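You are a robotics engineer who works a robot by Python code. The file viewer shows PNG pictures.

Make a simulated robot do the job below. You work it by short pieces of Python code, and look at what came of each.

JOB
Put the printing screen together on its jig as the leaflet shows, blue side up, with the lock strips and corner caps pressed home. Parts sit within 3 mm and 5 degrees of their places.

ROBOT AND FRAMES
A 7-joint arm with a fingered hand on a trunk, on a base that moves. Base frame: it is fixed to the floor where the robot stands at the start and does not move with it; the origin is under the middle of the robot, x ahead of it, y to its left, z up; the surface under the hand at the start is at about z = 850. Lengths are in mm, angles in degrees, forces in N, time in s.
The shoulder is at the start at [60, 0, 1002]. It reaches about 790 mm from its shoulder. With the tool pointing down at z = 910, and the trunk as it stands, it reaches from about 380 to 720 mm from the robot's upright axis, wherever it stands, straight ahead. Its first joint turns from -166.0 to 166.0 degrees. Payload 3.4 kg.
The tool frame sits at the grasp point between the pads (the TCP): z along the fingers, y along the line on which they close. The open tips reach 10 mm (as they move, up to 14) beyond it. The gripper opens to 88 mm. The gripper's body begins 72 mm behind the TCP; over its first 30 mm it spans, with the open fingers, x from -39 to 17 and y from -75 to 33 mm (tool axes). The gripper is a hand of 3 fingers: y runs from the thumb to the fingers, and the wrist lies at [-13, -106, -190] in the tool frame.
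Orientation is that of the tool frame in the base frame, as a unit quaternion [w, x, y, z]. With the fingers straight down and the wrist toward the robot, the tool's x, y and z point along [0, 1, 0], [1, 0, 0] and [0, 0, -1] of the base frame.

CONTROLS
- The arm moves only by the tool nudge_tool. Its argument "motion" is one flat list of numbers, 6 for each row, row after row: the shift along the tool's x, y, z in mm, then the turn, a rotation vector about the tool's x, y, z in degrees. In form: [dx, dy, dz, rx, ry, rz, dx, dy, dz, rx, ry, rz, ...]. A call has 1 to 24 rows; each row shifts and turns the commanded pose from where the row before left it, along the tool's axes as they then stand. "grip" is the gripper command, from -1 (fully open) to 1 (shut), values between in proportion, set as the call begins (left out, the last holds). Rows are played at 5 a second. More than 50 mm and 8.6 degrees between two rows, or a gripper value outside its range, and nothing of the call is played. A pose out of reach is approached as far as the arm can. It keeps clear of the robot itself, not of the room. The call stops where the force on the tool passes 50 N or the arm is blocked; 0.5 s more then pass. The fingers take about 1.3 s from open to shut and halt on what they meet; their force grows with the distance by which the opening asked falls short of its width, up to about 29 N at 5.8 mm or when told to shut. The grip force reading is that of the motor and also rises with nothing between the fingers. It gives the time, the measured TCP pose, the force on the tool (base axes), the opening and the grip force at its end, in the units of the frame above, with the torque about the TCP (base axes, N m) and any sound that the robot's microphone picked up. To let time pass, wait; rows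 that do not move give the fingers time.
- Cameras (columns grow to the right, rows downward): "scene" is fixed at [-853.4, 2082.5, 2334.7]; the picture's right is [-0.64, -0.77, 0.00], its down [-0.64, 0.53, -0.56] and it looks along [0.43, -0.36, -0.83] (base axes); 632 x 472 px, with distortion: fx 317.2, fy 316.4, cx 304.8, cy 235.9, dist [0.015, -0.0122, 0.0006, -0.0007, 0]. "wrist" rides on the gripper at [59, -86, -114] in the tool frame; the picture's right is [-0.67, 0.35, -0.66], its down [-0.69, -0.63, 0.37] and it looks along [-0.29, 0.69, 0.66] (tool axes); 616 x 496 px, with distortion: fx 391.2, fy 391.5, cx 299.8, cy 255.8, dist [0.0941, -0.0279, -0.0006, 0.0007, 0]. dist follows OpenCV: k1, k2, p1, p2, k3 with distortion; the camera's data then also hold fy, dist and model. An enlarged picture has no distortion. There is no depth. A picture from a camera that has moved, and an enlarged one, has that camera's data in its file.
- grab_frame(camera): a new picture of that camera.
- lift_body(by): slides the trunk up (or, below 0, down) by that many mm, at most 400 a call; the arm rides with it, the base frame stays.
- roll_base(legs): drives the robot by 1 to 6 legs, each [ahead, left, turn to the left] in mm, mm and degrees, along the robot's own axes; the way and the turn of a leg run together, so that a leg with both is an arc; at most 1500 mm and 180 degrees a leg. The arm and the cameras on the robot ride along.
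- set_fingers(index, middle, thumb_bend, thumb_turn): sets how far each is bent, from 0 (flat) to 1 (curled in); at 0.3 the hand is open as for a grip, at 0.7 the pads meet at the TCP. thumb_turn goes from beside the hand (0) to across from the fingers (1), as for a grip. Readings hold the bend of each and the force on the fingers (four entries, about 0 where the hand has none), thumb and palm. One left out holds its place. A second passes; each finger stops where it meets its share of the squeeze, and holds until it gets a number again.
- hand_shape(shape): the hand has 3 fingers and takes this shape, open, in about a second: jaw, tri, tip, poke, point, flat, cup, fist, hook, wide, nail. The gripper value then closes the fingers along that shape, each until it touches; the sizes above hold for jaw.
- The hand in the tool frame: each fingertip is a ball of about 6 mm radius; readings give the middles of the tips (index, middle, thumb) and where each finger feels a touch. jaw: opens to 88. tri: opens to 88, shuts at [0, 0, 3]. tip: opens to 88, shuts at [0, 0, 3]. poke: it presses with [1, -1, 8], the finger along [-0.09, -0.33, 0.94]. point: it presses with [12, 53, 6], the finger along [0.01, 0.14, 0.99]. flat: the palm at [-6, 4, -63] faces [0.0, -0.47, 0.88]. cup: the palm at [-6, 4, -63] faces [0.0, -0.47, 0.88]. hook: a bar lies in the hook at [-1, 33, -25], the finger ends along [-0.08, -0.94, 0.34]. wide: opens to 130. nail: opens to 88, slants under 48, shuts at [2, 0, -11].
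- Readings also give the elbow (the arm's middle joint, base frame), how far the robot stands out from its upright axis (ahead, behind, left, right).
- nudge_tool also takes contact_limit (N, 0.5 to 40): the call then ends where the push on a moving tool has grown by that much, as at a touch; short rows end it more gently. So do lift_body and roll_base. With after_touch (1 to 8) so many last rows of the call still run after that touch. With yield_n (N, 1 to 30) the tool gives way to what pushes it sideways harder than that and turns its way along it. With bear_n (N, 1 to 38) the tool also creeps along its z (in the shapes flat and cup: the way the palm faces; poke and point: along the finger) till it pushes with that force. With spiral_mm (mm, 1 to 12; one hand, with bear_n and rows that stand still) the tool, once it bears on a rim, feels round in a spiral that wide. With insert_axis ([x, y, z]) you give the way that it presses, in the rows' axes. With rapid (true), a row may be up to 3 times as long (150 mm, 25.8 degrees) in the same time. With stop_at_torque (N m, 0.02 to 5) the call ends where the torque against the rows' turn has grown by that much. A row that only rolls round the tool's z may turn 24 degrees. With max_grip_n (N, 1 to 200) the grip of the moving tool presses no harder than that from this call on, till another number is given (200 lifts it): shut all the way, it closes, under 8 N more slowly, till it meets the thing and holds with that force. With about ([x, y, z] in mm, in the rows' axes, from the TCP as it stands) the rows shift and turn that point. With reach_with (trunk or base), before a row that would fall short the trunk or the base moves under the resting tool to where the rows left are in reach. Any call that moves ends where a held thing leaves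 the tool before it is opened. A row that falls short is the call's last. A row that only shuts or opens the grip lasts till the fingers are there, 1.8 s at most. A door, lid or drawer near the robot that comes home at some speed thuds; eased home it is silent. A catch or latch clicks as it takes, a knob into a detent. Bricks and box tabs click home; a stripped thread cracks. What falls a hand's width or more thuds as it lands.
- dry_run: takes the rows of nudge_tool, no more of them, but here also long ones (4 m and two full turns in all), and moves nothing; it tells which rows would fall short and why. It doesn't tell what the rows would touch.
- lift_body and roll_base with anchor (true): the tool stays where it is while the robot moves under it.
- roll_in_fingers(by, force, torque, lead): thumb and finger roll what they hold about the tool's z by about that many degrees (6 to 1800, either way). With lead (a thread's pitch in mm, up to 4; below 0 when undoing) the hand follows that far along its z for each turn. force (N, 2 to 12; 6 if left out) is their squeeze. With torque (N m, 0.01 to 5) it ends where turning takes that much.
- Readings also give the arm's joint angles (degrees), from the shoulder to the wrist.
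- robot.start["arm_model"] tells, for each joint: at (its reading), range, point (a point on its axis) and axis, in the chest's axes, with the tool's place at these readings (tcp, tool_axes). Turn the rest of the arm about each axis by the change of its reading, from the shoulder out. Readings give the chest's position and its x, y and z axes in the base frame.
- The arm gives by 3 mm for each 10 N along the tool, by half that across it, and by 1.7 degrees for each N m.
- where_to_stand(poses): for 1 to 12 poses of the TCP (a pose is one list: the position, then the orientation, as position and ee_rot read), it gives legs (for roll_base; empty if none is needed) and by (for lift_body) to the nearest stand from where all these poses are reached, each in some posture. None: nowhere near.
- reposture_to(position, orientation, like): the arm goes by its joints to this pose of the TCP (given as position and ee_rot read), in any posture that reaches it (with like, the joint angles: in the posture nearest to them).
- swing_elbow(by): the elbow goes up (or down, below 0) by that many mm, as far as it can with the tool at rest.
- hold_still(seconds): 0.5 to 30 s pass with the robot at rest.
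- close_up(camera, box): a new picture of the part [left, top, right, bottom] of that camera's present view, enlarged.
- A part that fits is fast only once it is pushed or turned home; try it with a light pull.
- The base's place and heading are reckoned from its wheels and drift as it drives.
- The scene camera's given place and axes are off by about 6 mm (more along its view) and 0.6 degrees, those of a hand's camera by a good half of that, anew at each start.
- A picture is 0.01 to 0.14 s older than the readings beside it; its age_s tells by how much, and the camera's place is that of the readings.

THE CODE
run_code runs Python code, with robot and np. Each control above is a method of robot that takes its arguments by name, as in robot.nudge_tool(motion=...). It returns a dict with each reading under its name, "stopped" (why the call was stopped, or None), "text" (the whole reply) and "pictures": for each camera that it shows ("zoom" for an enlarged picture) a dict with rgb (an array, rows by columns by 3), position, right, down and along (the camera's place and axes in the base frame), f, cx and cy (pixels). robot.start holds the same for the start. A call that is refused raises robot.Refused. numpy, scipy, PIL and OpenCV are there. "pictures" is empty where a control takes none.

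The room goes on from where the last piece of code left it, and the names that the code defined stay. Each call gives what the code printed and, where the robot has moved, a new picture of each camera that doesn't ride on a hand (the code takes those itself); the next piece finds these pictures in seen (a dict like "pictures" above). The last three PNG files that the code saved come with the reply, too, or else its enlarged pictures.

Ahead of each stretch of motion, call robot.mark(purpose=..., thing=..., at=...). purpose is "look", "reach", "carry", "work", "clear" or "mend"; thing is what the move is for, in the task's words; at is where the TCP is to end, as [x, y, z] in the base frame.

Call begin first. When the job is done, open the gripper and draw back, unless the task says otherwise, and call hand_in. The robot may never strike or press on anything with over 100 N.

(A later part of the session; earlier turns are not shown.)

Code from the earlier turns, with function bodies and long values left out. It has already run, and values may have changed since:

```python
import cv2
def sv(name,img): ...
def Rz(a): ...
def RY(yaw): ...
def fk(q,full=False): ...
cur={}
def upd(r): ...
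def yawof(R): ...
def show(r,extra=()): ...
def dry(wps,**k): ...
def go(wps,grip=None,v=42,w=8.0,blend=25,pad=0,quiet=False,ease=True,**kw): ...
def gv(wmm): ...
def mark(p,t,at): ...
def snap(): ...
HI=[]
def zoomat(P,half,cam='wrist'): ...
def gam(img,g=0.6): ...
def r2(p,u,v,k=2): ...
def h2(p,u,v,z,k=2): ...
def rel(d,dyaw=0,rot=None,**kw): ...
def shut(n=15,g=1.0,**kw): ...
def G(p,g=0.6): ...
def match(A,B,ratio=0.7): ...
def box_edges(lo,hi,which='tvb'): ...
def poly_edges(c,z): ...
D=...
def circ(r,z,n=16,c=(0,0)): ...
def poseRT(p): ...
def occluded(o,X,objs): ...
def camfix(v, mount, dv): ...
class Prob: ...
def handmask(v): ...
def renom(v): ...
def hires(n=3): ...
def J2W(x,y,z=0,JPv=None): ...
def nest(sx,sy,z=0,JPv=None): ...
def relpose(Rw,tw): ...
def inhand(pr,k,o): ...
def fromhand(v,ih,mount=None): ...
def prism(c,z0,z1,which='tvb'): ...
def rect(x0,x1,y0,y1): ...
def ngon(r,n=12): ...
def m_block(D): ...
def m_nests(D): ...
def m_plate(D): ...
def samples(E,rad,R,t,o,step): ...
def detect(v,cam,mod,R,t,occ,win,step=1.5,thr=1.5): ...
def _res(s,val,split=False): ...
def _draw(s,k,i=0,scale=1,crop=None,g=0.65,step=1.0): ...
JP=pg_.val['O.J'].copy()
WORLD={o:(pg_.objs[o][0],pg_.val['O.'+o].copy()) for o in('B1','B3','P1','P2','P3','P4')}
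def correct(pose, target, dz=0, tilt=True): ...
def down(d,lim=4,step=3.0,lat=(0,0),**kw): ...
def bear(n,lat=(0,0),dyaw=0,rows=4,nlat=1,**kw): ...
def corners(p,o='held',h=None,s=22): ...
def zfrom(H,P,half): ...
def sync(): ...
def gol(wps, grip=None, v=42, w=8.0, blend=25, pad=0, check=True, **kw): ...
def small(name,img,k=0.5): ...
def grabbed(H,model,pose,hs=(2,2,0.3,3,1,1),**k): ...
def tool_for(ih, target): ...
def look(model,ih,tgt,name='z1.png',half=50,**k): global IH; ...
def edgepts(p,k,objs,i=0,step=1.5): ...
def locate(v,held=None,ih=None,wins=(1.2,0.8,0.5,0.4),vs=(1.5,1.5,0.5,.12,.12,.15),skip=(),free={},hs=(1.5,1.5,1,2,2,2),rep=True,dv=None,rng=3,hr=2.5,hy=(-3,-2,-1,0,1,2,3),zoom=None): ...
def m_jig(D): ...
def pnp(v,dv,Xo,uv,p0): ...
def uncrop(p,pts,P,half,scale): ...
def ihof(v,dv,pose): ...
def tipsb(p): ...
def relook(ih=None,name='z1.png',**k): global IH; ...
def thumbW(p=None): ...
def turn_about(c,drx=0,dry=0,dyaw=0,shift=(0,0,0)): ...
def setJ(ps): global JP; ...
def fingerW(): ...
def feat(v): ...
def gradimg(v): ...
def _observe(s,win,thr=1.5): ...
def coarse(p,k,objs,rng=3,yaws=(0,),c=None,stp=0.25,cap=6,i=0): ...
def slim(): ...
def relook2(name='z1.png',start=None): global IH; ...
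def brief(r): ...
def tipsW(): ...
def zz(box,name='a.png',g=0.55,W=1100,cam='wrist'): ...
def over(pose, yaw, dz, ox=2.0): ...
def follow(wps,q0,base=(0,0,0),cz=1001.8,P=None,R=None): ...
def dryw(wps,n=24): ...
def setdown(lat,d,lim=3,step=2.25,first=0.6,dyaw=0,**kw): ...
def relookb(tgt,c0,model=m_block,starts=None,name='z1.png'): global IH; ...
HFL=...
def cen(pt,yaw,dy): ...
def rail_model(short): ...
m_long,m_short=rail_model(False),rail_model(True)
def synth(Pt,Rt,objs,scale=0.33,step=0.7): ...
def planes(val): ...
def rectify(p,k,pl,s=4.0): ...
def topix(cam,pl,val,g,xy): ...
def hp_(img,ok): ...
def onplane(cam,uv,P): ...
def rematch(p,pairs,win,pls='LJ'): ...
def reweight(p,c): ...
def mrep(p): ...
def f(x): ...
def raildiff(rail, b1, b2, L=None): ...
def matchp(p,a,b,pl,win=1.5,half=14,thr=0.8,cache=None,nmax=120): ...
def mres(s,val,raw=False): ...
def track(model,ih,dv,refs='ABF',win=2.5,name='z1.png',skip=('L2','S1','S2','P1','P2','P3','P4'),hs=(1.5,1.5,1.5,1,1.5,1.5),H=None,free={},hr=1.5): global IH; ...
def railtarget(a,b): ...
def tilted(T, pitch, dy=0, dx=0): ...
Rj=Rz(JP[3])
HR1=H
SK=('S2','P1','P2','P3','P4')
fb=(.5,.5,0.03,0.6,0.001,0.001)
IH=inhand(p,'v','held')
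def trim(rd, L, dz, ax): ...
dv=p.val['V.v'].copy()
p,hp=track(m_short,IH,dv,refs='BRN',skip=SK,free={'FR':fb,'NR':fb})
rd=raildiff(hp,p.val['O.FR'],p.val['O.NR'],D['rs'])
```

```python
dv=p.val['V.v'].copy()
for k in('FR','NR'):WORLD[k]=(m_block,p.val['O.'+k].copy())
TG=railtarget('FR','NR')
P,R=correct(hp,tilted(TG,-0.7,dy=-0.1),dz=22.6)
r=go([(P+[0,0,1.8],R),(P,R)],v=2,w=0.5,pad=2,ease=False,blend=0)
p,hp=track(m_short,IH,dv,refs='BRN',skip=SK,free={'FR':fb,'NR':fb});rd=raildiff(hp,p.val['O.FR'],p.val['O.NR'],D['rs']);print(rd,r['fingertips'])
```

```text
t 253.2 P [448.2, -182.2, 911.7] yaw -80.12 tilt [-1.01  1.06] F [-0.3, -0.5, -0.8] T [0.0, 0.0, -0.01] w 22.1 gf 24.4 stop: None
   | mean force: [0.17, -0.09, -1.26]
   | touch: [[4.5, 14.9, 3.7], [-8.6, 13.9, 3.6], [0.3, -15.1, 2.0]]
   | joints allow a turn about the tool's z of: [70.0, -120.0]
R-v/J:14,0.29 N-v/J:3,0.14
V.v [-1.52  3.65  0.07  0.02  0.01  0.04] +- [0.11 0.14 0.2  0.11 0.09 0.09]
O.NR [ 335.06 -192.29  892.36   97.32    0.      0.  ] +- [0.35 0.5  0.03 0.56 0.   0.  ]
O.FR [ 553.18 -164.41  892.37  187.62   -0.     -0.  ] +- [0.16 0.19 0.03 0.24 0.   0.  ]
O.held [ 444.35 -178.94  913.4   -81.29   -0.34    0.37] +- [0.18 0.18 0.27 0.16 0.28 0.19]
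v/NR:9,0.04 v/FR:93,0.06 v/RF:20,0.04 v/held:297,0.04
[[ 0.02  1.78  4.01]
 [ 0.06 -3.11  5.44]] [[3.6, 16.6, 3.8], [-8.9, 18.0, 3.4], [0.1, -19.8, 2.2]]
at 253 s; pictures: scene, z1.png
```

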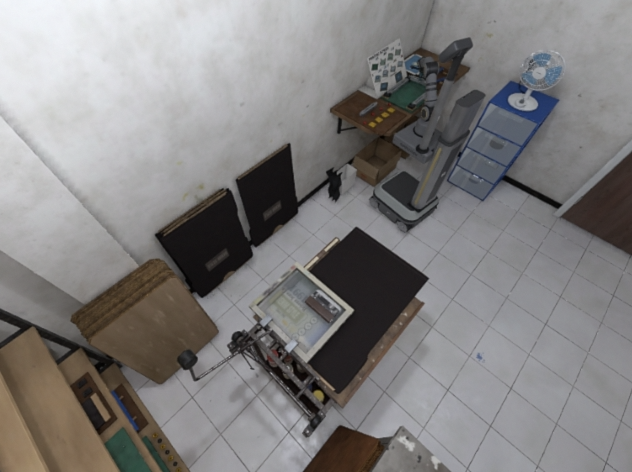

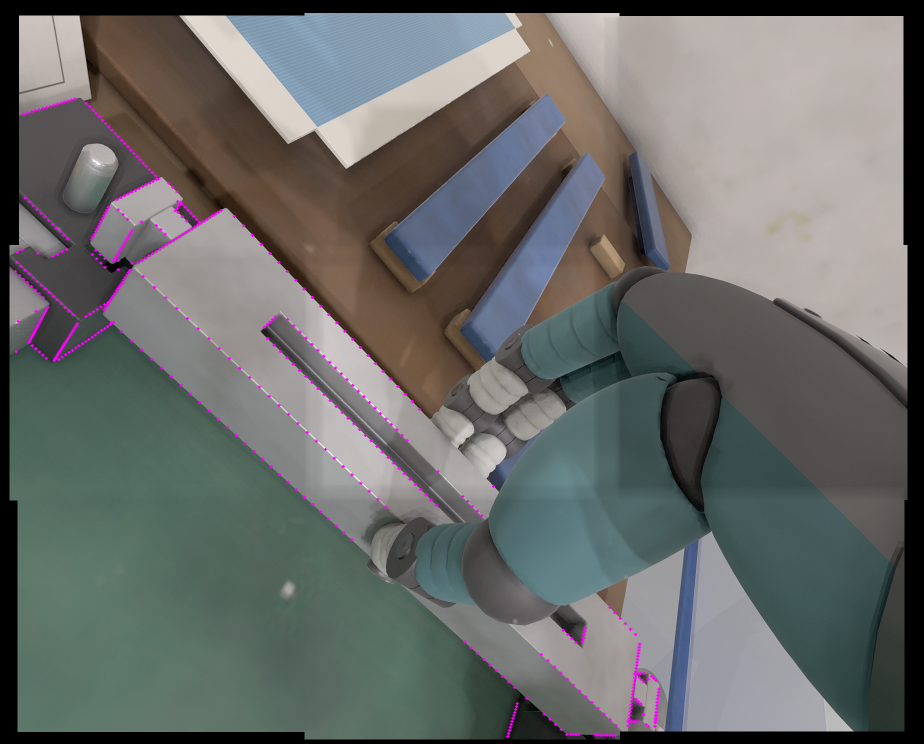

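```python
dv=p.val['V.v'].copy()
r=trim(rd,96.6,-0.6,0)
p,hp=track(m_short,IH,dv,refs='BRN',skip=SK,free={'FR':fb,'NR':fb});rd=raildiff(hp,p.val['O.FR'],p.val['O.NR'],D['rs']);print(rd,r['fingertips'])
```

```text
trim [-0.04  0.67] -1.4491763444465917
t 254.3 P [447.3, -180.8, 910.0] yaw -81.62 tilt [-0.67  1.33] F [-0.1, 0.4, -1.2] T [0.03, -0.01, 0.02] w 22.1 gf 24.7 stop: None
   | mean force: [0.2, -0.02, -0.95]
   | touch: [[4.2, 15.0, 3.0], [-8.5, 13.8, 2.6], [0.0, -14.7, 1.5]]
   | joints allow a turn about the tool's z of: [70.0, -130.0]
R-v/J:12,0.36 N-v/J:4,0.38
V.v [-0.47  3.27  0.41  0.01  0.03  0.02] +- [0.12 0.16 0.21 0.11 0.09 0.1 ]
O.NR [ 335.33 -192.22  892.36   97.23   -0.      0.  ] +- [0.35 0.39 0.03 0.55 0.   0.  ]
O.FR [ 553.2  -164.36  892.37  187.68   -0.     -0.  ] +- [0.16 0.2  0.03 0.26 0.   0.  ]
O.held [ 444.8  -177.99  912.14  -82.71    0.01    0.58] +- [0.18 0.2  0.27 0.16 0.28 0.19]
v/NR:12,0.11 v/FR:90,0.06 v/RF:20,0.03 v/held:302,0.04
[[0.54 0.35 2.49]
 [0.27 0.26 4.44]] [[3.6, 16.6, 3.8], [-8.9, 18.0, 3.4], [0.1, -19.8, 2.2]]
at 254 s; pictures: scene, z1.png
```

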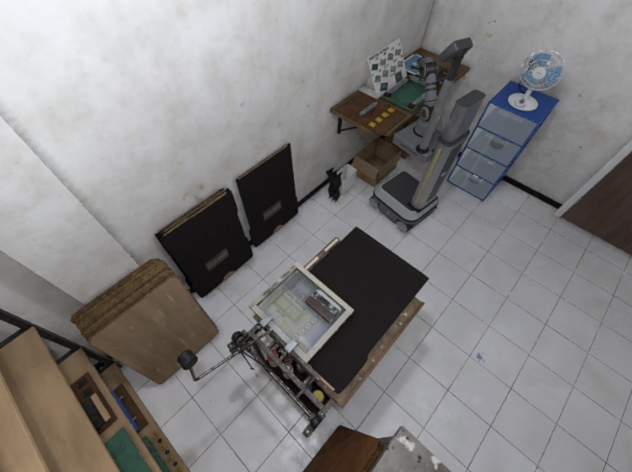

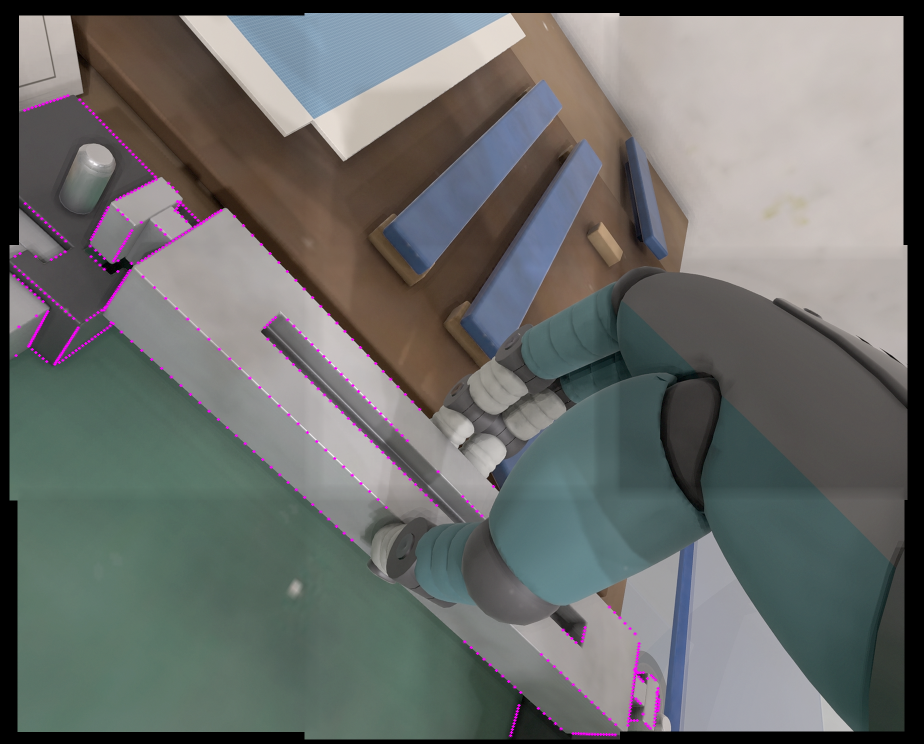

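```python
dv=p.val['V.v'].copy()
r=upd(robot.lift_body(by=-6.5,contact_limit=3));show(r)
p,hp=track(m_short,IH,dv,refs='BRN',skip=SK,free={'FR':fb,'NR':fb},hr=2.5);rd=raildiff(hp,p.val['O.FR'],p.val['O.NR'],D['rs']);print(rd,r['fingertips'])
```

```text
t 255.3 P [446.7, -179.8, 903.7] yaw -81.62 tilt [-0.67  1.33] F [0.3, -0.5, -1.2] T [0.03, 0.0, -0.02] w 22.1 gf 25.6 stop: None
   | touch: [[4.5, 15.1, 3.3], [-8.9, 14.5, 3.4], [-0.1, -14.9, 2.4]]
R-v/J:13,0.37 N-v/J:3,0.50
V.v [0.14 2.14 0.5  0.01 0.01 0.01] +- [0.1  0.13 0.19 0.11 0.08 0.09]
O.NR [ 335.33 -192.32  892.36   97.4    -0.      0.  ] +- [0.34 0.32 0.03 0.52 0.   0.  ]
O.FR [ 553.19 -164.4   892.37  187.65   -0.     -0.  ] +- [0.16 0.19 0.03 0.24 0.   0.  ]
O.held [ 444.49 -178.23  905.91  -82.6     0.03    0.69] +- [0.17 0.18 0.26 0.16 0.28 0.19]
v/NR:23,0.07 v/FR:95,0.04 v/RF:21,0.03 v/held:294,0.04
[[ 0.18  0.38 -3.91]
 [-0.08 -0.07 -1.6 ]] [[3.6, 16.6, 3.8], [-8.9, 18.0, 3.4], [0.1, -19.8, 2.2]]
at 255 s; pictures: scene, z1.png
```

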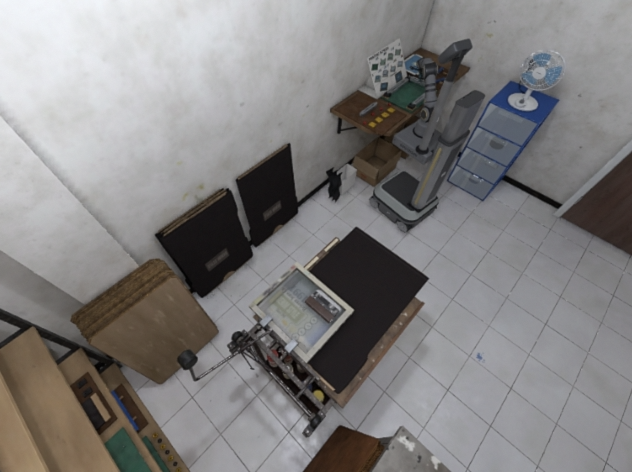

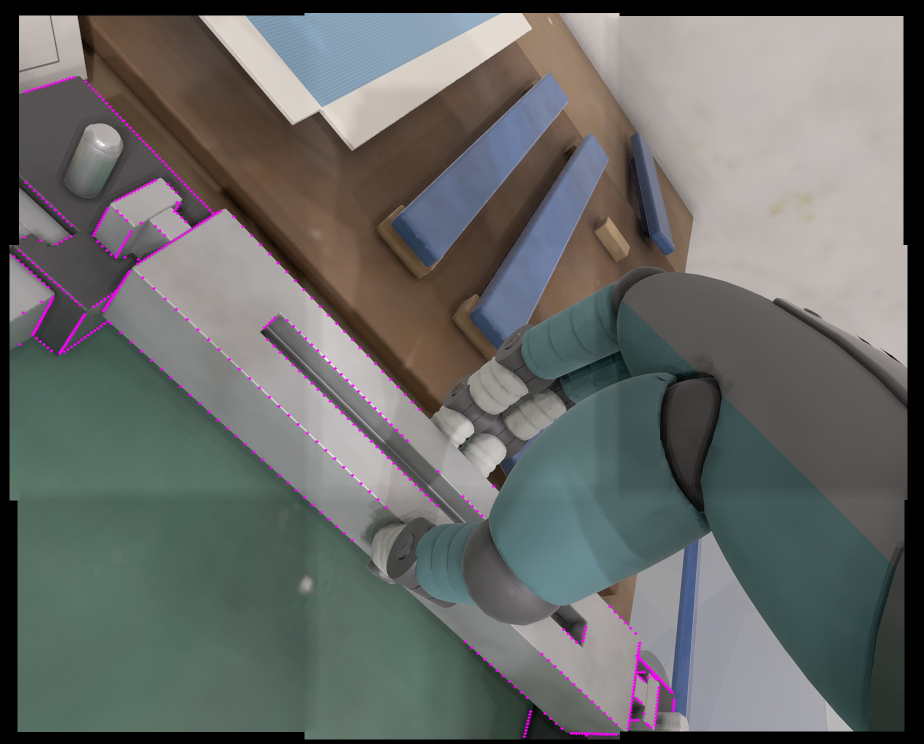

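```python
dv=p.val['V.v'].copy()
r=down(19,lim=5,step=3.2)
p,hp=track(m_short,IH,dv,refs='BRN',skip=SK,free={'FR':fb,'NR':fb},hr=2.5);rd=raildiff(hp,p.val['O.FR'],p.val['O.NR'],D['rs']);print(rd,hp[2]-TG[2]);HR2=HI[-1];dvR2=p.val['V.v'].copy()
```

```text
t 257.4 P [447.0, -181.4, 887.4] yaw -81.62 tilt [-0.67  1.33] F [-1.5, 2.5, 1.3] T [-0.02, -0.03, 0.02] w 22.1 gf 24.8 stop: stopped in row 6: the force on the tool changed by as much as was asked; the commanded pose now lies on the row's line, as far along as the tool got
   | touch: [[4.0, 14.7, 2.7], [-9.0, 14.6, 2.7], [0.1, -16.7, 1.9]]
   | joints allow a turn about the tool's z of: [70.0, -130.0]
   | stopped in row 6: the force on the tool changed by as much as was asked; the commanded pose now lies on the row's line, as far along as the tool got
R-v/J:8,0.63 N-v/J:5,0.19
V.v [-0.6   3.14  0.56  0.03 -0.    0.  ] +- [0.11 0.14 0.17 0.11 0.08 0.09]
O.NR [ 335.11 -192.3   892.36   97.32   -0.      0.  ] +- [0.32 0.3  0.03 0.4  0.   0.  ]
O.FR [ 553.16 -164.31  892.37  187.67   -0.     -0.  ] +- [0.14 0.2  0.03 0.2  0.   0.  ]
O.held [ 443.92 -178.93  890.05  -82.71   -0.06    0.04] +- [0.18 0.21 0.27 0.17 0.28 0.2 ]
v/NR:64,0.05 v/FR:128,0.03 v/RF:23,0.01 v/held:237,0.03
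[[ -0.26  -0.57 -18.71]
 [ -0.34  -0.56 -18.53]] 0.3667764508381879
at 257 s; pictures: scene, z1.png
```

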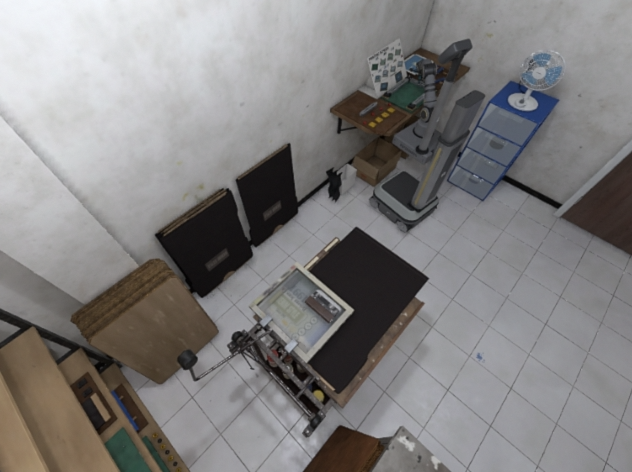

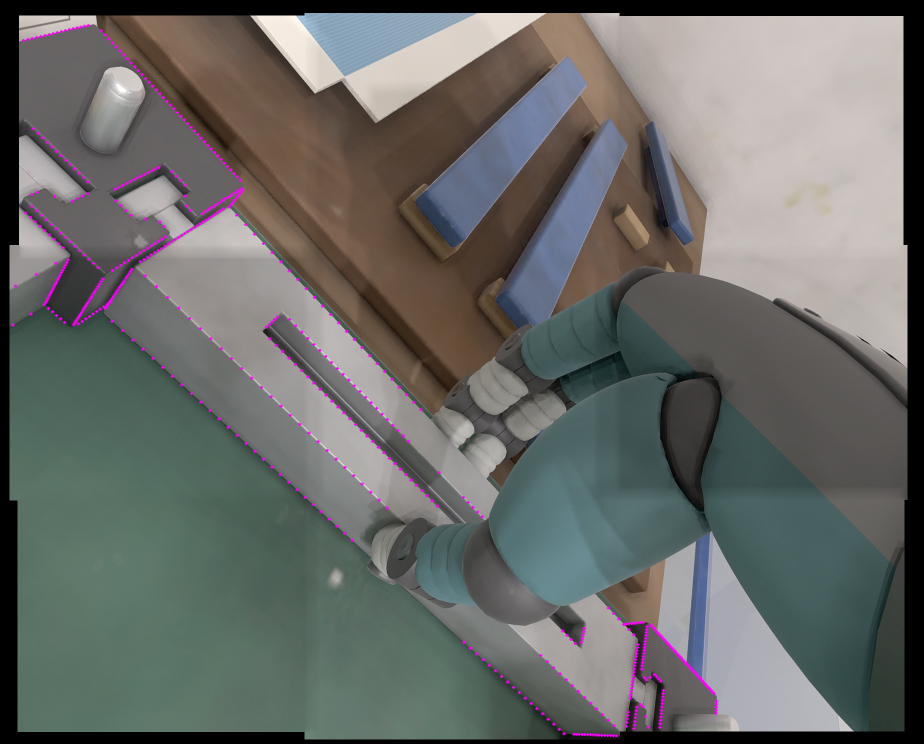

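```python
for k in('FR','NR'):WORLD[k]=(m_block,p.val['O.'+k].copy())
WORLD['RR']=(m_short,np.r_[hp[:2],TG[2],hp[3],0,0])
mark('clear','short rail',cur['P']+[0,0,65])
r=upd(robot.nudge_tool(motion=[0.0]*6,grip=gv(42)));brief(r)
s2=WORLD['S2'][1];dv=np.array([-0.8,3.8,-0.3,0,0,0.1])
Pg,Rg=over(s2,s2[3]-dv[5],30,ox=1.3);Pg=Pg-dv[:3]
SKJ=('J','NR','NL','FR','FL','RF','RN','RR')
if r['gripper_width']>36:
    r=gol([(cur['P']+[0,0,65],cur['R'])],v=32)
    HR3=hires();sv('z2.png',cv2.resize(gam(HR3['rgb'],0.7),None,fx=0.6,fy=0.6,interpolation=cv2.INTER_AREA))
    mark('reach','short rail',Pg)
    r=gol([(np.array([450,150,950.]),RY(-20)),(Pg+[0,0,28],Rg),(Pg,Rg)],pad=1)
    H=hires()
    p=locate(H,dv=dv,skip=SKJ,rng=3,free={'S2':(2,2,0.01,1,0.001,0.001)} if False else {})
    sv('z1.png',p.draw('v',scale=0.5))
```

```text
t 258.9 F [0.2, 0.0, -0.1] T [0.01, -0.03, 0.01] ff [0.1, 0.1] 0.1 bend [0.51, 0.51, 0.51, 1.0] tips [[5.2, 26.3, 3.4], [-8.7, 27.5, 3.6], [0.0, -28.4, 2.9]] touch None None
t 260.2 P [449.0, -180.9, 952.9] yaw -81.62 tilt [-0.67  1.33] F [-0.3, -0.9, -0.1] T [0.02, -0.05, 0.03] w 41.6 gf 0.0 stop: None
   | joints allow a turn about the tool's z of: [60.0, -120.0]
   aim [ 447.1 -181.8  952.2] rows 4 joints [19.0, 25.7, -25.8, 84.9, -19.7, 44.9, 51.6]
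t 264.0 P [486.3, 367.4, 909.1] yaw 6.49 tilt [ 0.09 -0.08] F [-0.3, -0.6, -0.6] T [0.01, 0.02, 0.07] w 41.6 gf 0.1 stop: None
   | joints allow a turn about the tool's z of: [150.0, 0.0]
   aim [487.58 369.03 909.86] rows 16 joints [-18.7, 4.1, 6.9, 119.6, -29.6, 23.4, 42.1]
V.v [-0.53  4.07 -0.36 -0.02  0.02  0.18] +- [0.1  0.13 0.13 0.1  0.11 0.06]
v/S2:343,0.04
at 264 s; pictures: scene, z2.png, z1.png
```

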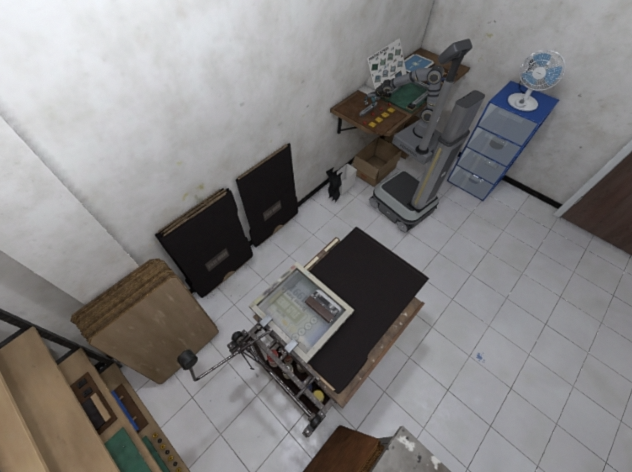

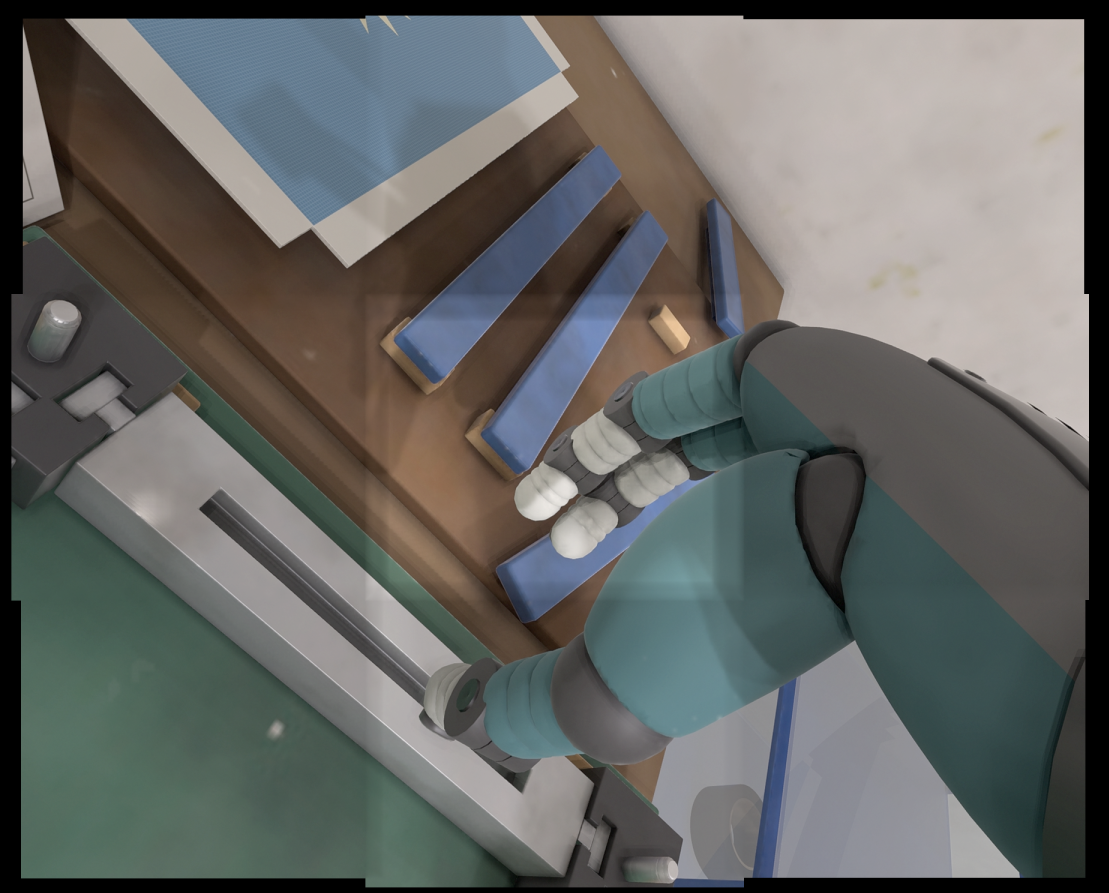

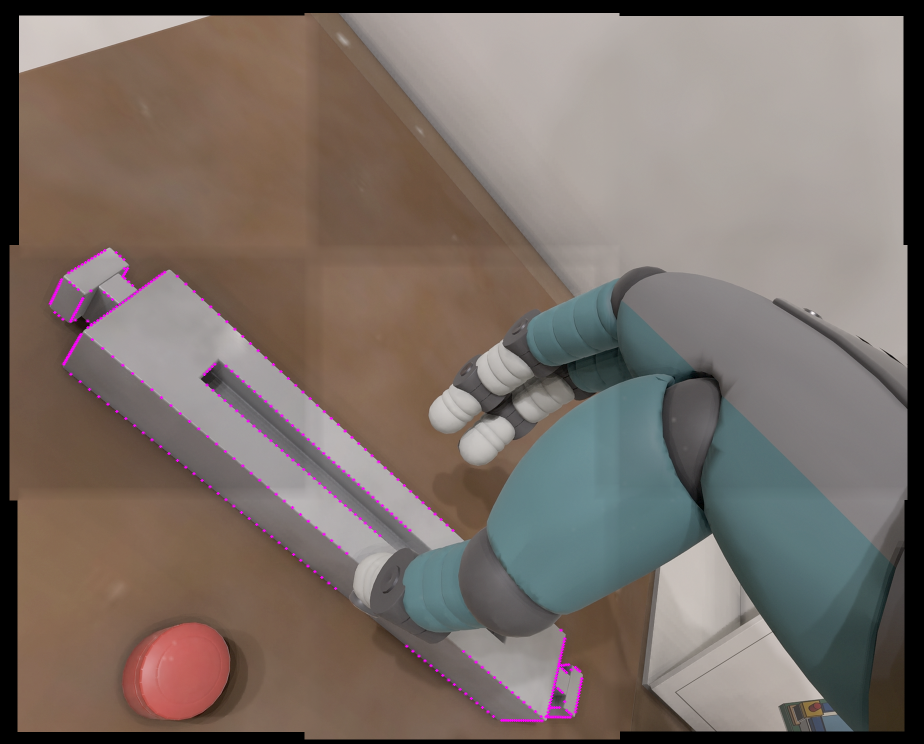

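```python
dv=p.val['V.v'].copy();HS2=H;dvS2=dv.copy()
Pg,Rg=over(s2,s2[3]-dv[5],-8.0,ox=1.3);Pg=Pg-dv[:3]
mark('reach','short rail',Pg)
r=go([(Pg+[0,0,14],Rg),(Pg,Rg)],v=14,pad=1,blend=6)
H=hires();p=locate(H,dv=dv,skip=SKJ,rng=2)
O=cur['P']+p.val['V.v'][:3];e=cur['R'].T@(s2[:3]-O);print('rail in tool',e,r['fingertips'])
dv=p.val['V.v'].copy()
if abs(e[0]+1.3)<2.5 and abs(e[1])<3.5 and -10<e[2]<-3:
    r=shut(25);del WORLD['S2']
    H=hires();p=Prob();p.view('v',H,(0.01,0.01,0.3,.1,.1,0.01));p.val['V.v']=dv.copy();p.pri['V.v']=dv.copy();p.obj('held',m_short,s2,sig=(2,2,0.1,2,0.2,1))
    d=coarse(p,'v',['held'],2.5,(-1.5,-1,-.5,0,.5,1,1.5),s2);p.val['O.held'][[0,1,3]]+=d
    p.solve((1,0.6,0.4));p.report();IH=inhand(p,'v','held');print(tipsb(p))
    TG=railtarget('FL','NL');print(TG);Pt,Rt=tool_for(IH,TG);Pt=Pt-[-0.8,3,0];print(Pt,yawof(Rt))
    W=[(cur['P']+[0,0,70],cur['R']),(Pt+Rz(JP[3])@[5,50,64],Rt),(Pt+[0,0,56],Rt),(Pt+[0,0,33],Rt)]
    t=dryw(W+[(Pt,Rt)]);print(t)
    if t.startswith('every'):
        mark('carry','short rail',Pt)
        r=gol(W,pad=3,v=36,blend=18)
        SK=('P1','P2','P3','P4')
        p,hp=track(m_short,IH,[-0.8,3,0,0,0,0],refs='ABFN',skip=SK,free={'FL':fb,'NL':fb},hr=2.5,win=4);rd=raildiff(hp,p.val['O.FL'],p.val['O.NL'],D['rs']);print(rd)
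```

```text
t 265.3 P [489.1, 369.6, 871.2] yaw 7.13 tilt [-0.08 -0.09] F [-0.4, 0.1, 1.2] T [-0.02, 0.01, -0.01] w 41.6 gf 0.1 stop: None
   | joints allow a turn about the tool's z of: [160.0, 0.0]
V.v [-0.84  4.48 -0.14  0.01  0.05  0.14] +- [0.1  0.08 0.12 0.09 0.11 0.07]
v/S2:310,0.04
rail in tool [-2.37 -1.61 -8.49] [[5.2, 26.3, 3.4], [-8.7, 27.5, 3.6], [-0.1, -26.9, 3.3]]
t 266.8 P [489.0, 369.7, 871.0] yaw 7.22 tilt [-0.08 -0.09] F [-0.3, 0.5, 0.4] T [0.0, 0.02, 0.0] w 24.7 gf 25.2 stop: None
   | mean force: [-0.21, 0.12, 0.09]
   | finger forces: [14.6, 7.7, 0.1, 0.0, 22.3, 0.0]
   | fingertips: [[3.9, 15.8, 3.9], [-9.9, 16.3, 2.6], [0.5, -20.4, 2.4]]
   | touch: [[4.1, 13.4, 3.5], [-10.6, 12.9, 3.2], [-0.7, -17.4, 1.6]]
   | joints allow a turn about the tool's z of: [160.0, 0.0]
V.v [-0.84  4.48 -0.2   0.02  0.05  0.14] +- [0.01 0.01 0.16 0.09 0.1  0.01]
O.held [486.91 371.51 879.57   6.49  -0.04   0.16] +- [0.11 0.12 0.1  0.1  0.13 0.27]
v/held:287,0.03
[[ 17.33   6.61 -12.6 ]
 [ 18.    -7.18 -11.28]
 [-18.83   2.75 -11.25]]
[np.float64(405.61993819975567), np.float64(119.19477471434027), np.float64(889.6795830540271), np.float64(-82.91889169287069)]
[409.05 115.08 881.05] -82.14005697993163
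every row is in reach
t 270.7 P [410.5, 114.8, 914.1] yaw -81.98 tilt [-0.24  0.1 ] F [0.3, -0.8, -1.1] T [0.0, 0.04, -0.02] w 20.8 gf 24.9 stop: None
   | mean force: [0.37, -0.23, -1.48]
   | touch: [[6.0, 12.4, 2.5], [-8.8, 13.0, 2.5], [0.9, -17.4, 1.7]]
   | joints allow a turn about the tool's z of: [140.0, -280.0]
   aim [409.05 115.08 914.05] rows 19 joints [-3.4, -2.9, -0.1, 126.3, -43.4, 60.9, 108.0]
A-v/J:1,0.48 B-v/J:8,0.77 F-v/L:4,0.26 F-v/J:1,0.45 N-v/J:14,0.29
V.v [-0.93  2.53  0.75  0.07 -0.06 -0.03] +- [0.09 0.12 0.14 0.03 0.04 0.02]
O.NL [296.88 105.69 892.35   7.21  -0.    -0.  ] +- [0.3  0.5  0.03 0.59 0.   0.  ]
O.FL [514.76 132.79 892.3  -82.4    0.    -0.  ] +- [0.13 0.18 0.03 0.27 0.   0.  ]
O.held [407.06 118.91 923.79 -83.01   0.42  -0.87] +- [0.18 0.23 0.31 0.17 0.28 0.23]
v/J:16,0.22 v/NR:29,0.32 v/NL:11,0.17 v/FR:100,0.36 v/FL:74,0.10 v/RF:297,0.04 v/RN:11,0.02 v/RR:338,0.11 v/held:249,0.03
[[ 1.61 -0.45 16.73]
 [ 1.28 -0.26 13.59]]
at 271 s; pictures: scene, z1.png
```

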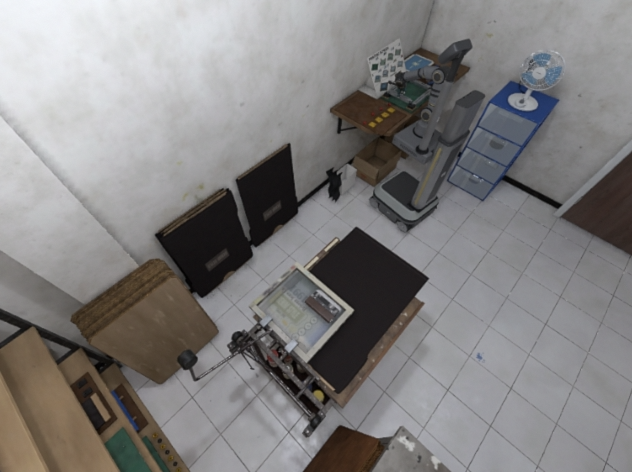

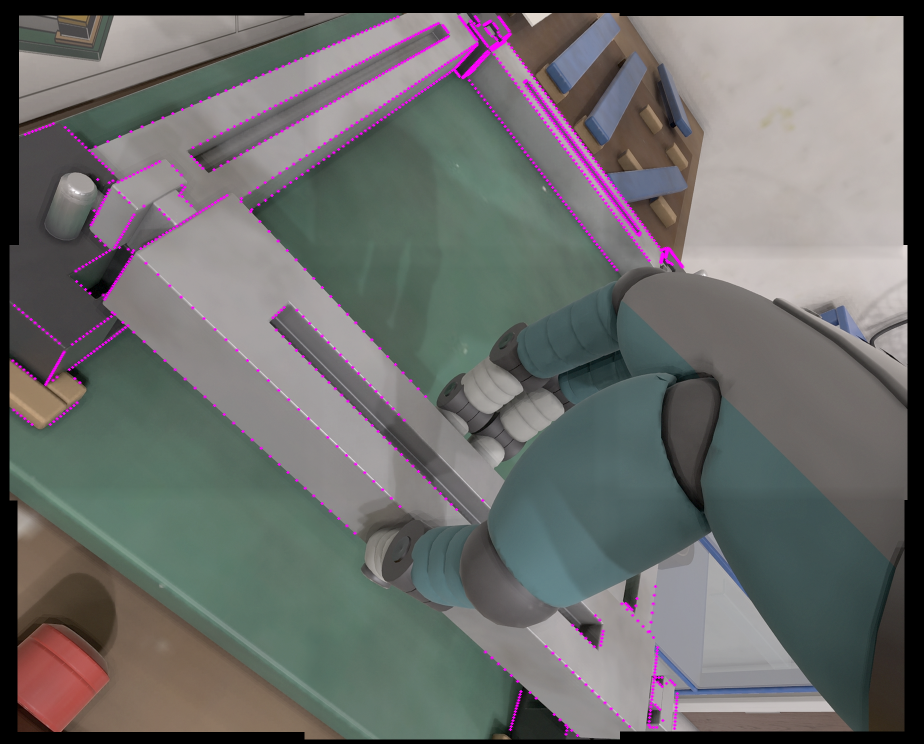

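```python
dv=p.val['V.v'].copy();HLft=HI[-1];dvLft=dv.copy()
for k in('FL','NL'):WORLD[k]=(m_block,p.val['O.'+k].copy())
TG=railtarget('FL','NL')
P,R=correct(hp,tilted(TG,-0.6),dz=27.3)
r=go([(P,R)],v=4,w=1,pad=2,ease=False)
def trk(refs,a,b,L,model=m_short,**k):
    global p,hp,rd,dv
    p,hp=track(model,IH,dv,refs=refs,skip=SK,free={a:fb,b:fb},**k);rd=raildiff(hp,p.val['O.'+a],p.val['O.'+b],L);print(rd,cur['r']['fingertips']);dv=p.val['V.v'].copy()
trk('FN','FL','NL',D['rs'])
```

```text
t 271.6 P [407.1, 116.4, 906.8] yaw -82.08 tilt [-0.67  1.45] F [0.2, -0.5, -0.9] T [-0.03, -0.01, -0.02] w 20.8 gf 24.8 stop: None
   | mean force: [0.44, -0.13, -0.74]
   | touch: [[6.7, 13.0, 3.3], [-8.8, 12.8, 3.1], [0.9, -17.1, 2.6]]
   | joints allow a turn about the tool's z of: [140.0, -280.0]
F-v/J:1,1.60 N-v/J:7,0.39
V.v [ 0.25  2.48  0.33 -0.04 -0.06  0.02] +- [0.09 0.14 0.13 0.02 0.04 0.02]
O.NL [296.77 105.67 892.35   7.23  -0.    -0.  ] +- [0.33 0.5  0.03 0.6  0.   0.  ]
O.FL [514.79 132.94 892.3  -82.43   0.    -0.  ] +- [0.12 0.2  0.03 0.24 0.   0.  ]
O.held [405.68 119.98 915.35 -82.82  -0.05   0.22] +- [0.17 0.19 0.21 0.13 0.26 0.16]
v/J:17,0.20 v/NR:42,0.28 v/NL:5,0.10 v/FR:72,0.34 v/FL:61,0.08 v/RF:272,0.03 v/RN:16,0.03 v/RR:348,0.10 v/held:283,0.03
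[[ 0.02  0.86  6.38]
 [-0.18  0.58  7.06]] [[6.3, 16.1, 4.0], [-9.1, 15.7, 2.5], [0.8, -19.5, 2.4]]
at 272 s; pictures: scene, z1.png
```

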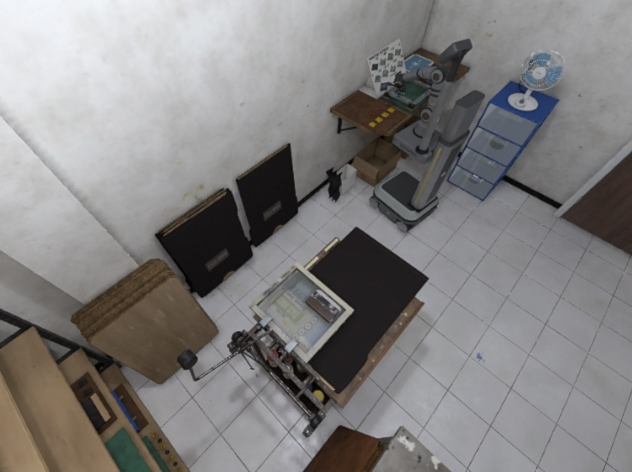

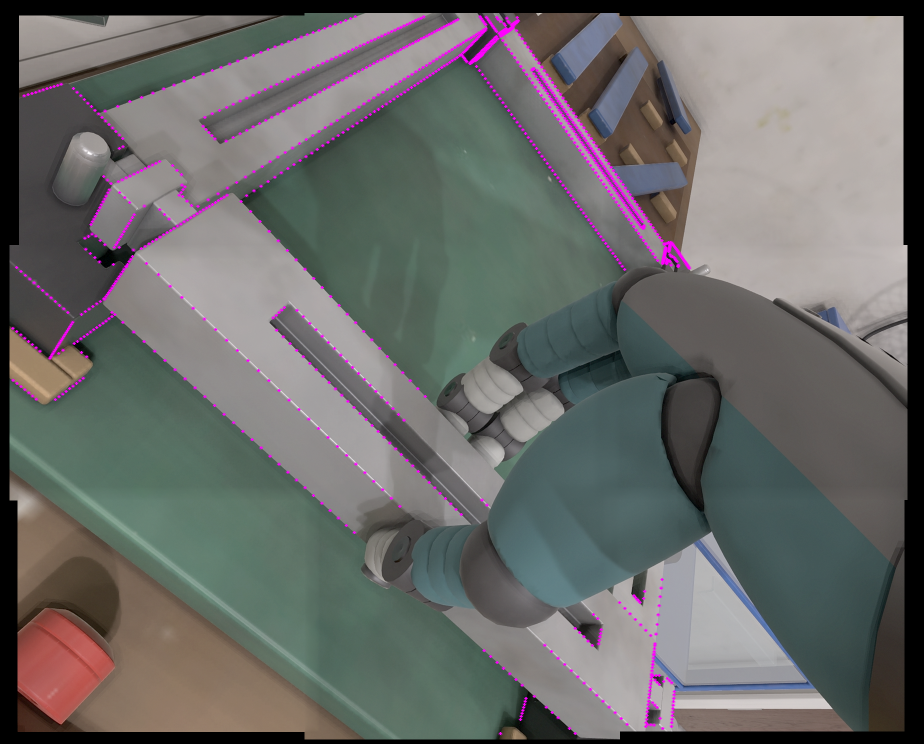

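```python
r=go([(cur['P']+Rj@[0.05,-0.7,-3.6],Rz(-0.08)@cur['R'])],v=2,w=0.5,pad=2,ease=False)
trk('FN','FL','NL',D['rs'])
```

```text
t 272.5 P [408.2, 116.4, 904.0] yaw -82.08 tilt [-0.67  1.45] F [0.2, 0.1, -0.5] T [0.04, -0.02, 0.03] w 20.8 gf 25.0 stop: None
   | mean force: [-0.07, -0.1, -0.77]
   | touch: [[6.3, 12.7, 3.1], [-8.3, 13.1, 2.8], [1.0, -17.1, 2.6]]
   | joints allow a turn about the tool's z of: [140.0, -280.0]
N-v/J:4,0.38
V.v [-0.1   2.42 -0.35 -0.04  0.06 -0.01] +- [0.1  0.16 0.13 0.03 0.04 0.02]
O.NL [296.81 105.59 892.35   7.26  -0.    -0.  ] +- [0.31 0.35 0.03 0.54 0.   0.  ]
O.FL [514.85 133.   892.3  -82.29  -0.    -0.  ] +- [0.16 0.19 0.03 0.31 0.   0.  ]
O.held [406.08 119.98 911.83 -82.74   0.01  -0.02] +- [0.17 0.2  0.21 0.12 0.26 0.16]
v/J:19,0.18 v/NR:47,0.28 v/NL:10,0.04 v/FR:65,0.35 v/FL:64,0.06 v/RF:263,0.03 v/RN:17,0.05 v/RR:351,0.10 v/held:286,0.03
[[0.42 0.93 3.26]
 [0.26 0.48 3.14]] [[6.3, 16.1, 4.0], [-9.1, 15.7, 2.5], [0.8, -19.5, 2.4]]
at 273 s; pictures: scene, z1.png
```

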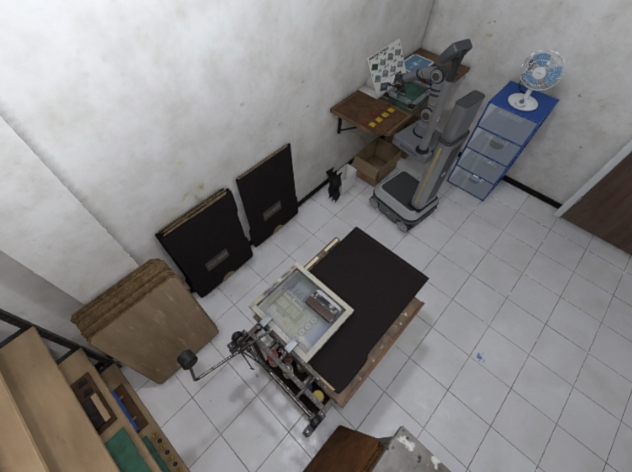

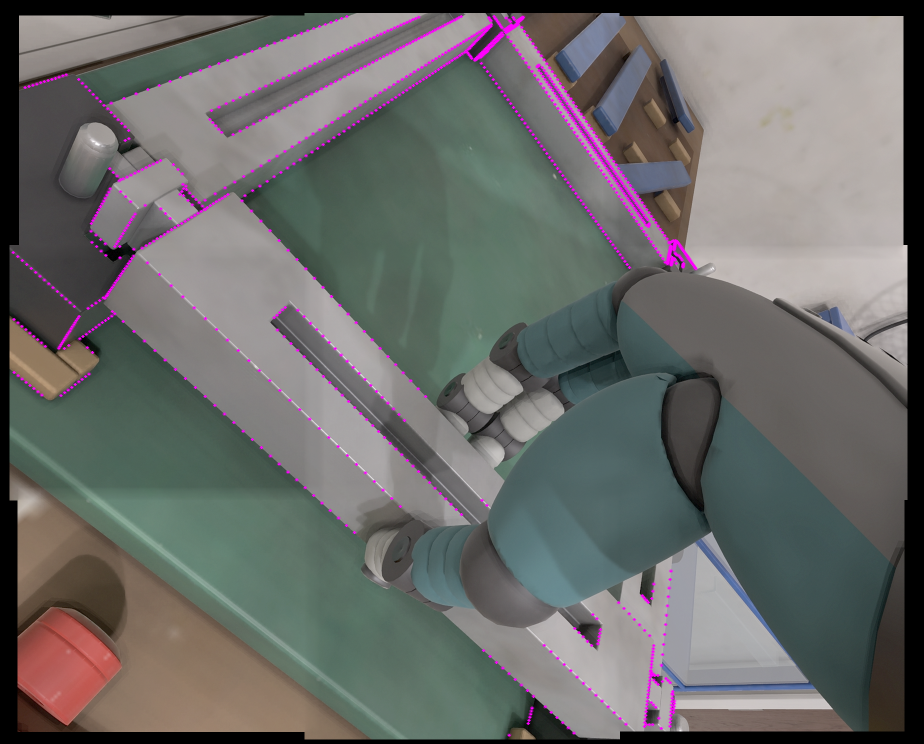

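```python
r=go([(cur['P']+Rj@[-0.25,-0.7,-0.8],Rz(-0.12)@cur['R'])],v=2,w=0.5,pad=2,ease=False)
trk('FN','FL','NL',D['rs'])
```

```text
t 273.2 P [407.3, 114.0, 901.7] yaw -82.08 tilt [-0.67  1.45] F [0.0, -0.1, -1.2] T [-0.01, 0.0, 0.02] w 21.1 gf 24.7 stop: None
   | mean force: [0.47, 0.49, -1.71]
   | touch: [[5.3, 12.9, 3.2], [-8.7, 13.0, 3.1], [1.3, -16.2, 1.1]]
   | joints allow a turn about the tool's z of: [140.0, -280.0]
N-v/J:4,0.40
V.v [ 0.6   3.54  0.28 -0.03  0.05  0.07] +- [0.1  0.15 0.12 0.02 0.04 0.02]
O.NL [296.85 105.63 892.35   7.25  -0.    -0.  ] +- [0.31 0.38 0.03 0.55 0.   0.  ]
O.FL [514.8  133.01 892.3  -82.39   0.    -0.  ] +- [0.12 0.19 0.03 0.24 0.   0.  ]
O.held [406.12 119.05 910.26 -82.87  -0.1    0.52] +- [0.17 0.19 0.21 0.13 0.26 0.16]
v/J:17,0.18 v/NR:49,0.28 v/NL:11,0.11 v/FR:58,0.31 v/FL:66,0.04 v/RF:256,0.03 v/RN:18,0.02 v/RR:351,0.11 v/held:283,0.03
[[ 0.23 -0.27  0.78]
 [-0.01 -0.27  2.49]] [[6.3, 16.1, 4.0], [-9.1, 15.7, 2.5], [0.8, -19.5, 2.4]]
at 273 s; pictures: scene, z1.png
```

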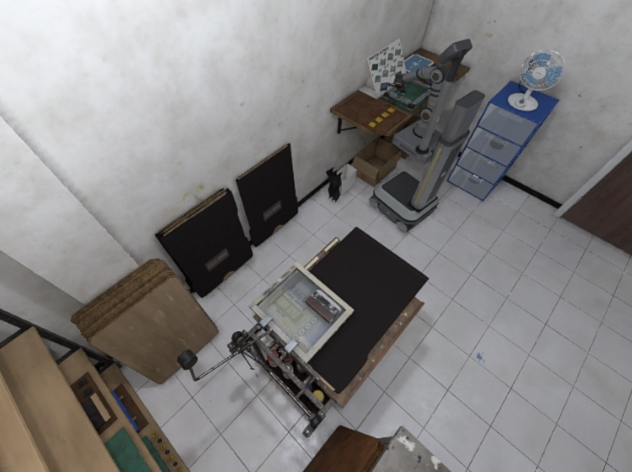

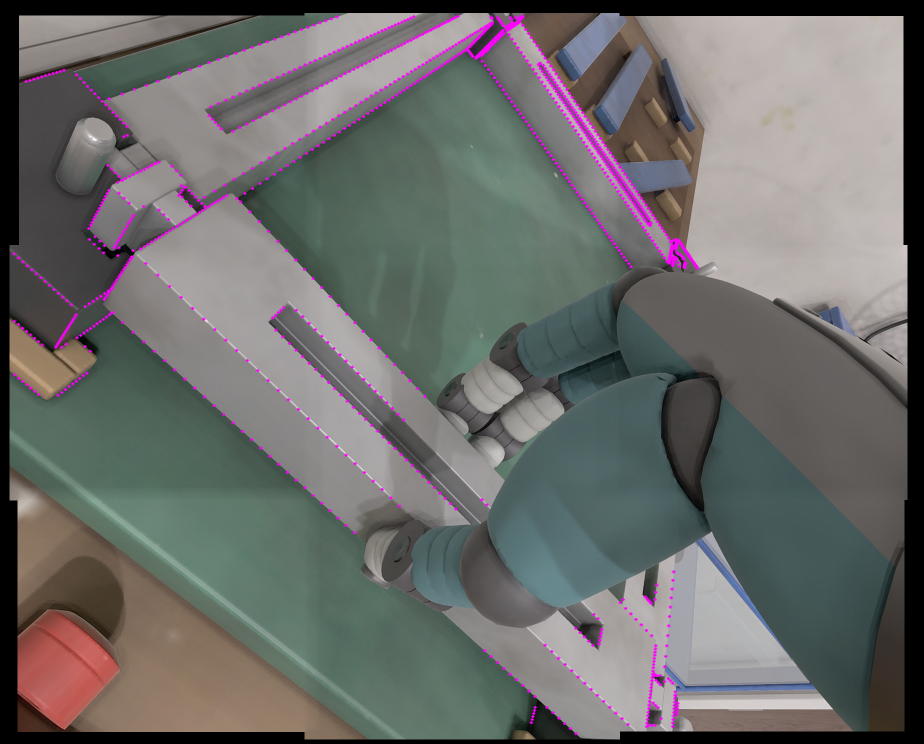

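```python
r=upd(robot.lift_body(by=-5.5,contact_limit=3));show(r)
trk('FN','FL','NL',D['rs'],hr=2.5)
if rd[:,2].max()<-1.2:
    r=down(19,lim=5,step=3.2)
    trk('FN','FL','NL',D['rs'],hr=2.5);print(hp[2]-TG[2])
```

```text
t 274.4 P [407.4, 115.0, 896.9] yaw -81.96 tilt [-0.68  1.45] F [0.5, 0.0, -1.2] T [0.0, 0.0, 0.0] w 21.2 gf 25.0 stop: None
   | touch: [[5.7, 13.5, 2.9], [-8.4, 11.5, 1.7], [1.5, -17.0, 1.7]]
F-v/J:1,0.27 N-v/J:7,0.31
V.v [ 0.79  3.06 -0.3  -0.03  0.01 -0.11] +- [0.09 0.14 0.11 0.02 0.04 0.02]
O.NL [296.78 105.62 892.35   7.23  -0.    -0.  ] +- [0.34 0.27 0.03 0.54 0.   0.  ]
O.FL [514.76 133.06 892.3  -82.55   0.    -0.  ] +- [0.15 0.18 0.03 0.32 0.   0.  ]
O.held [406.18 119.71 904.83 -83.16  -0.58   0.98] +- [0.18 0.19 0.21 0.13 0.26 0.17]
v/J:20,0.19 v/NR:59,0.29 v/NL:16,0.02 v/FR:44,0.28 v/FL:73,0.05 v/RF:237,0.03 v/RN:24,0.05 v/RR:352,0.10 v/held:276,0.03
[[ 0.24 -0.32 -5.52]
 [ 0.08  0.75 -2.07]] [[6.3, 15.0, 2.8], [-10.0, 15.5, 1.9], [0.8, -21.3, 2.3]]
t 276.3 P [408.2, 113.6, 882.1] yaw -81.96 tilt [-0.68  1.45] F [-0.9, 0.0, 2.2] T [0.06, -0.03, 0.01] w 21.2 gf 24.7 stop: stopped in row 6: the force on the tool changed by as much as was asked; the commanded pose now lies on the row's line, as far along as the tool got
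   | touch: [[5.4, 12.4, 2.9], [-8.3, 12.3, 2.2], [1.4, -18.3, 1.6]]
   | joints allow a turn about the tool's z of: [140.0, -60.0]
   | stopped in row 6: the force on the tool changed by as much as was asked; the commanded pose now lies on the row's line, as far along as the tool got
F-v/J:1,0.15 N-v/J:10,0.45
V.v [-0.27  3.59 -0.51 -0.07  0.08 -0.09] +- [0.09 0.13 0.1  0.02 0.03 0.02]
O.NL [296.23 105.49 892.36   7.24  -0.    -0.  ] +- [0.23 0.2  0.03 0.41 0.   0.  ]
O.FL [514.63 132.79 892.3  -82.4    0.    -0.  ] +- [0.11 0.17 0.03 0.23 0.   0.  ]
O.held [405.75 118.95 889.99 -83.18  -0.4    0.05] +- [0.18 0.21 0.24 0.16 0.27 0.2 ]
v/J:22,0.30 v/NR:98,0.11 v/NL:69,0.05 v/FR:27,0.25 v/FL:92,0.06 v/RF:155,0.03 v/RN:35,0.04 v/RR:335,0.35 v/held:217,0.03
[[  0.16  -0.75 -18.78]
 [  0.36   0.15 -18.51]] [[6.3, 15.0, 2.8], [-9.3, 14.6, 1.2], [0.8, -21.3, 2.3]]
0.3077885656344961
at 276 s; pictures: scene, z1.png
```

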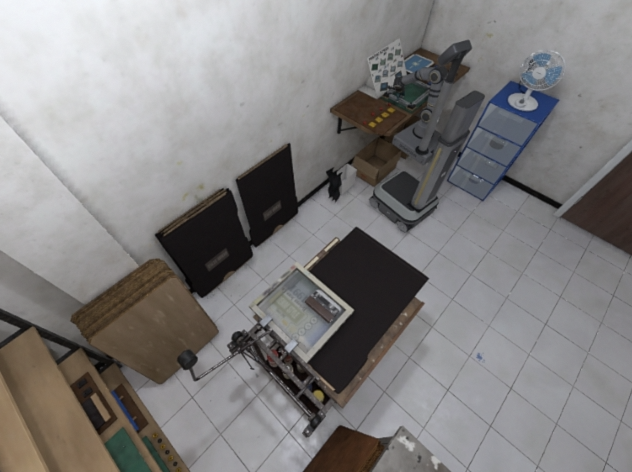

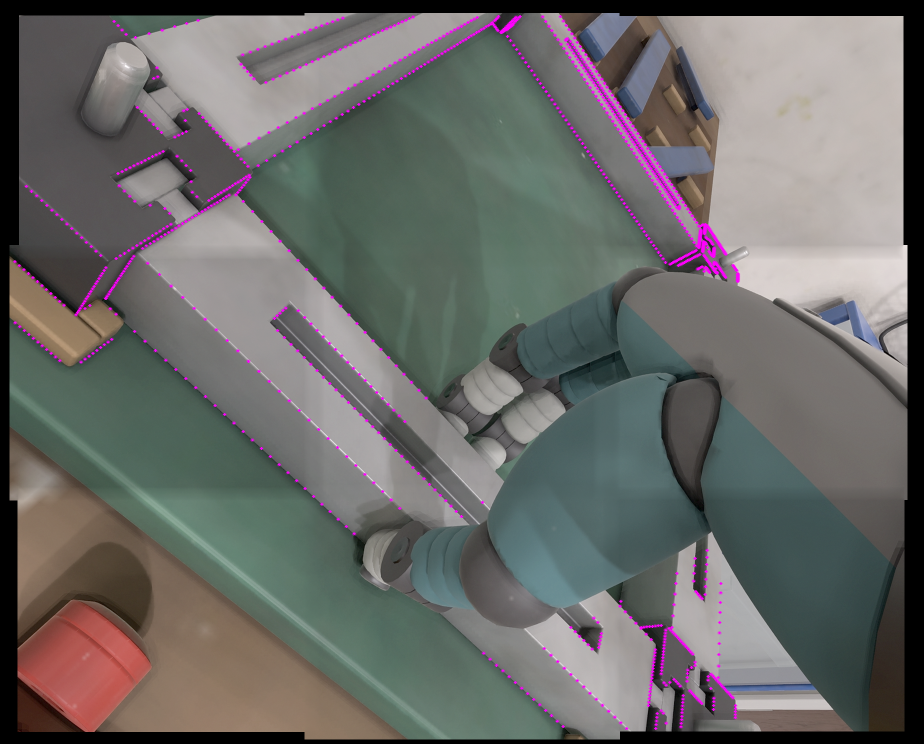

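```python
for k in('FL','NL'):WORLD[k]=(m_block,p.val['O.'+k].copy())
WORLD['RL']=(m_short,np.r_[hp[:2],TG[2],hp[3],0,0])
def crop(v,box,s=1.0,g=0.6):
    im=gam(v['rgb'],g)[box[1]:box[3],box[0]:box[2]];return cv2.resize(im,None,fx=s,fy=s,interpolation=cv2.INTER_CUBIC)
sv('z1.png',crop(HFL,(1000,0,1500,500),2.2))
sv('z2.png',crop(HR1,(100,0,1150,450),1.5))
z=zoomat([640,-380,890],260,'scene');sv('z3.png',cv2.resize(gam(z['rgb'],0.7),None,fx=2,fy=2,interpolation=cv2.INTER_CUBIC))
```

```text
at 276 s; pictures: z1.png, z2.png, z3.png
```

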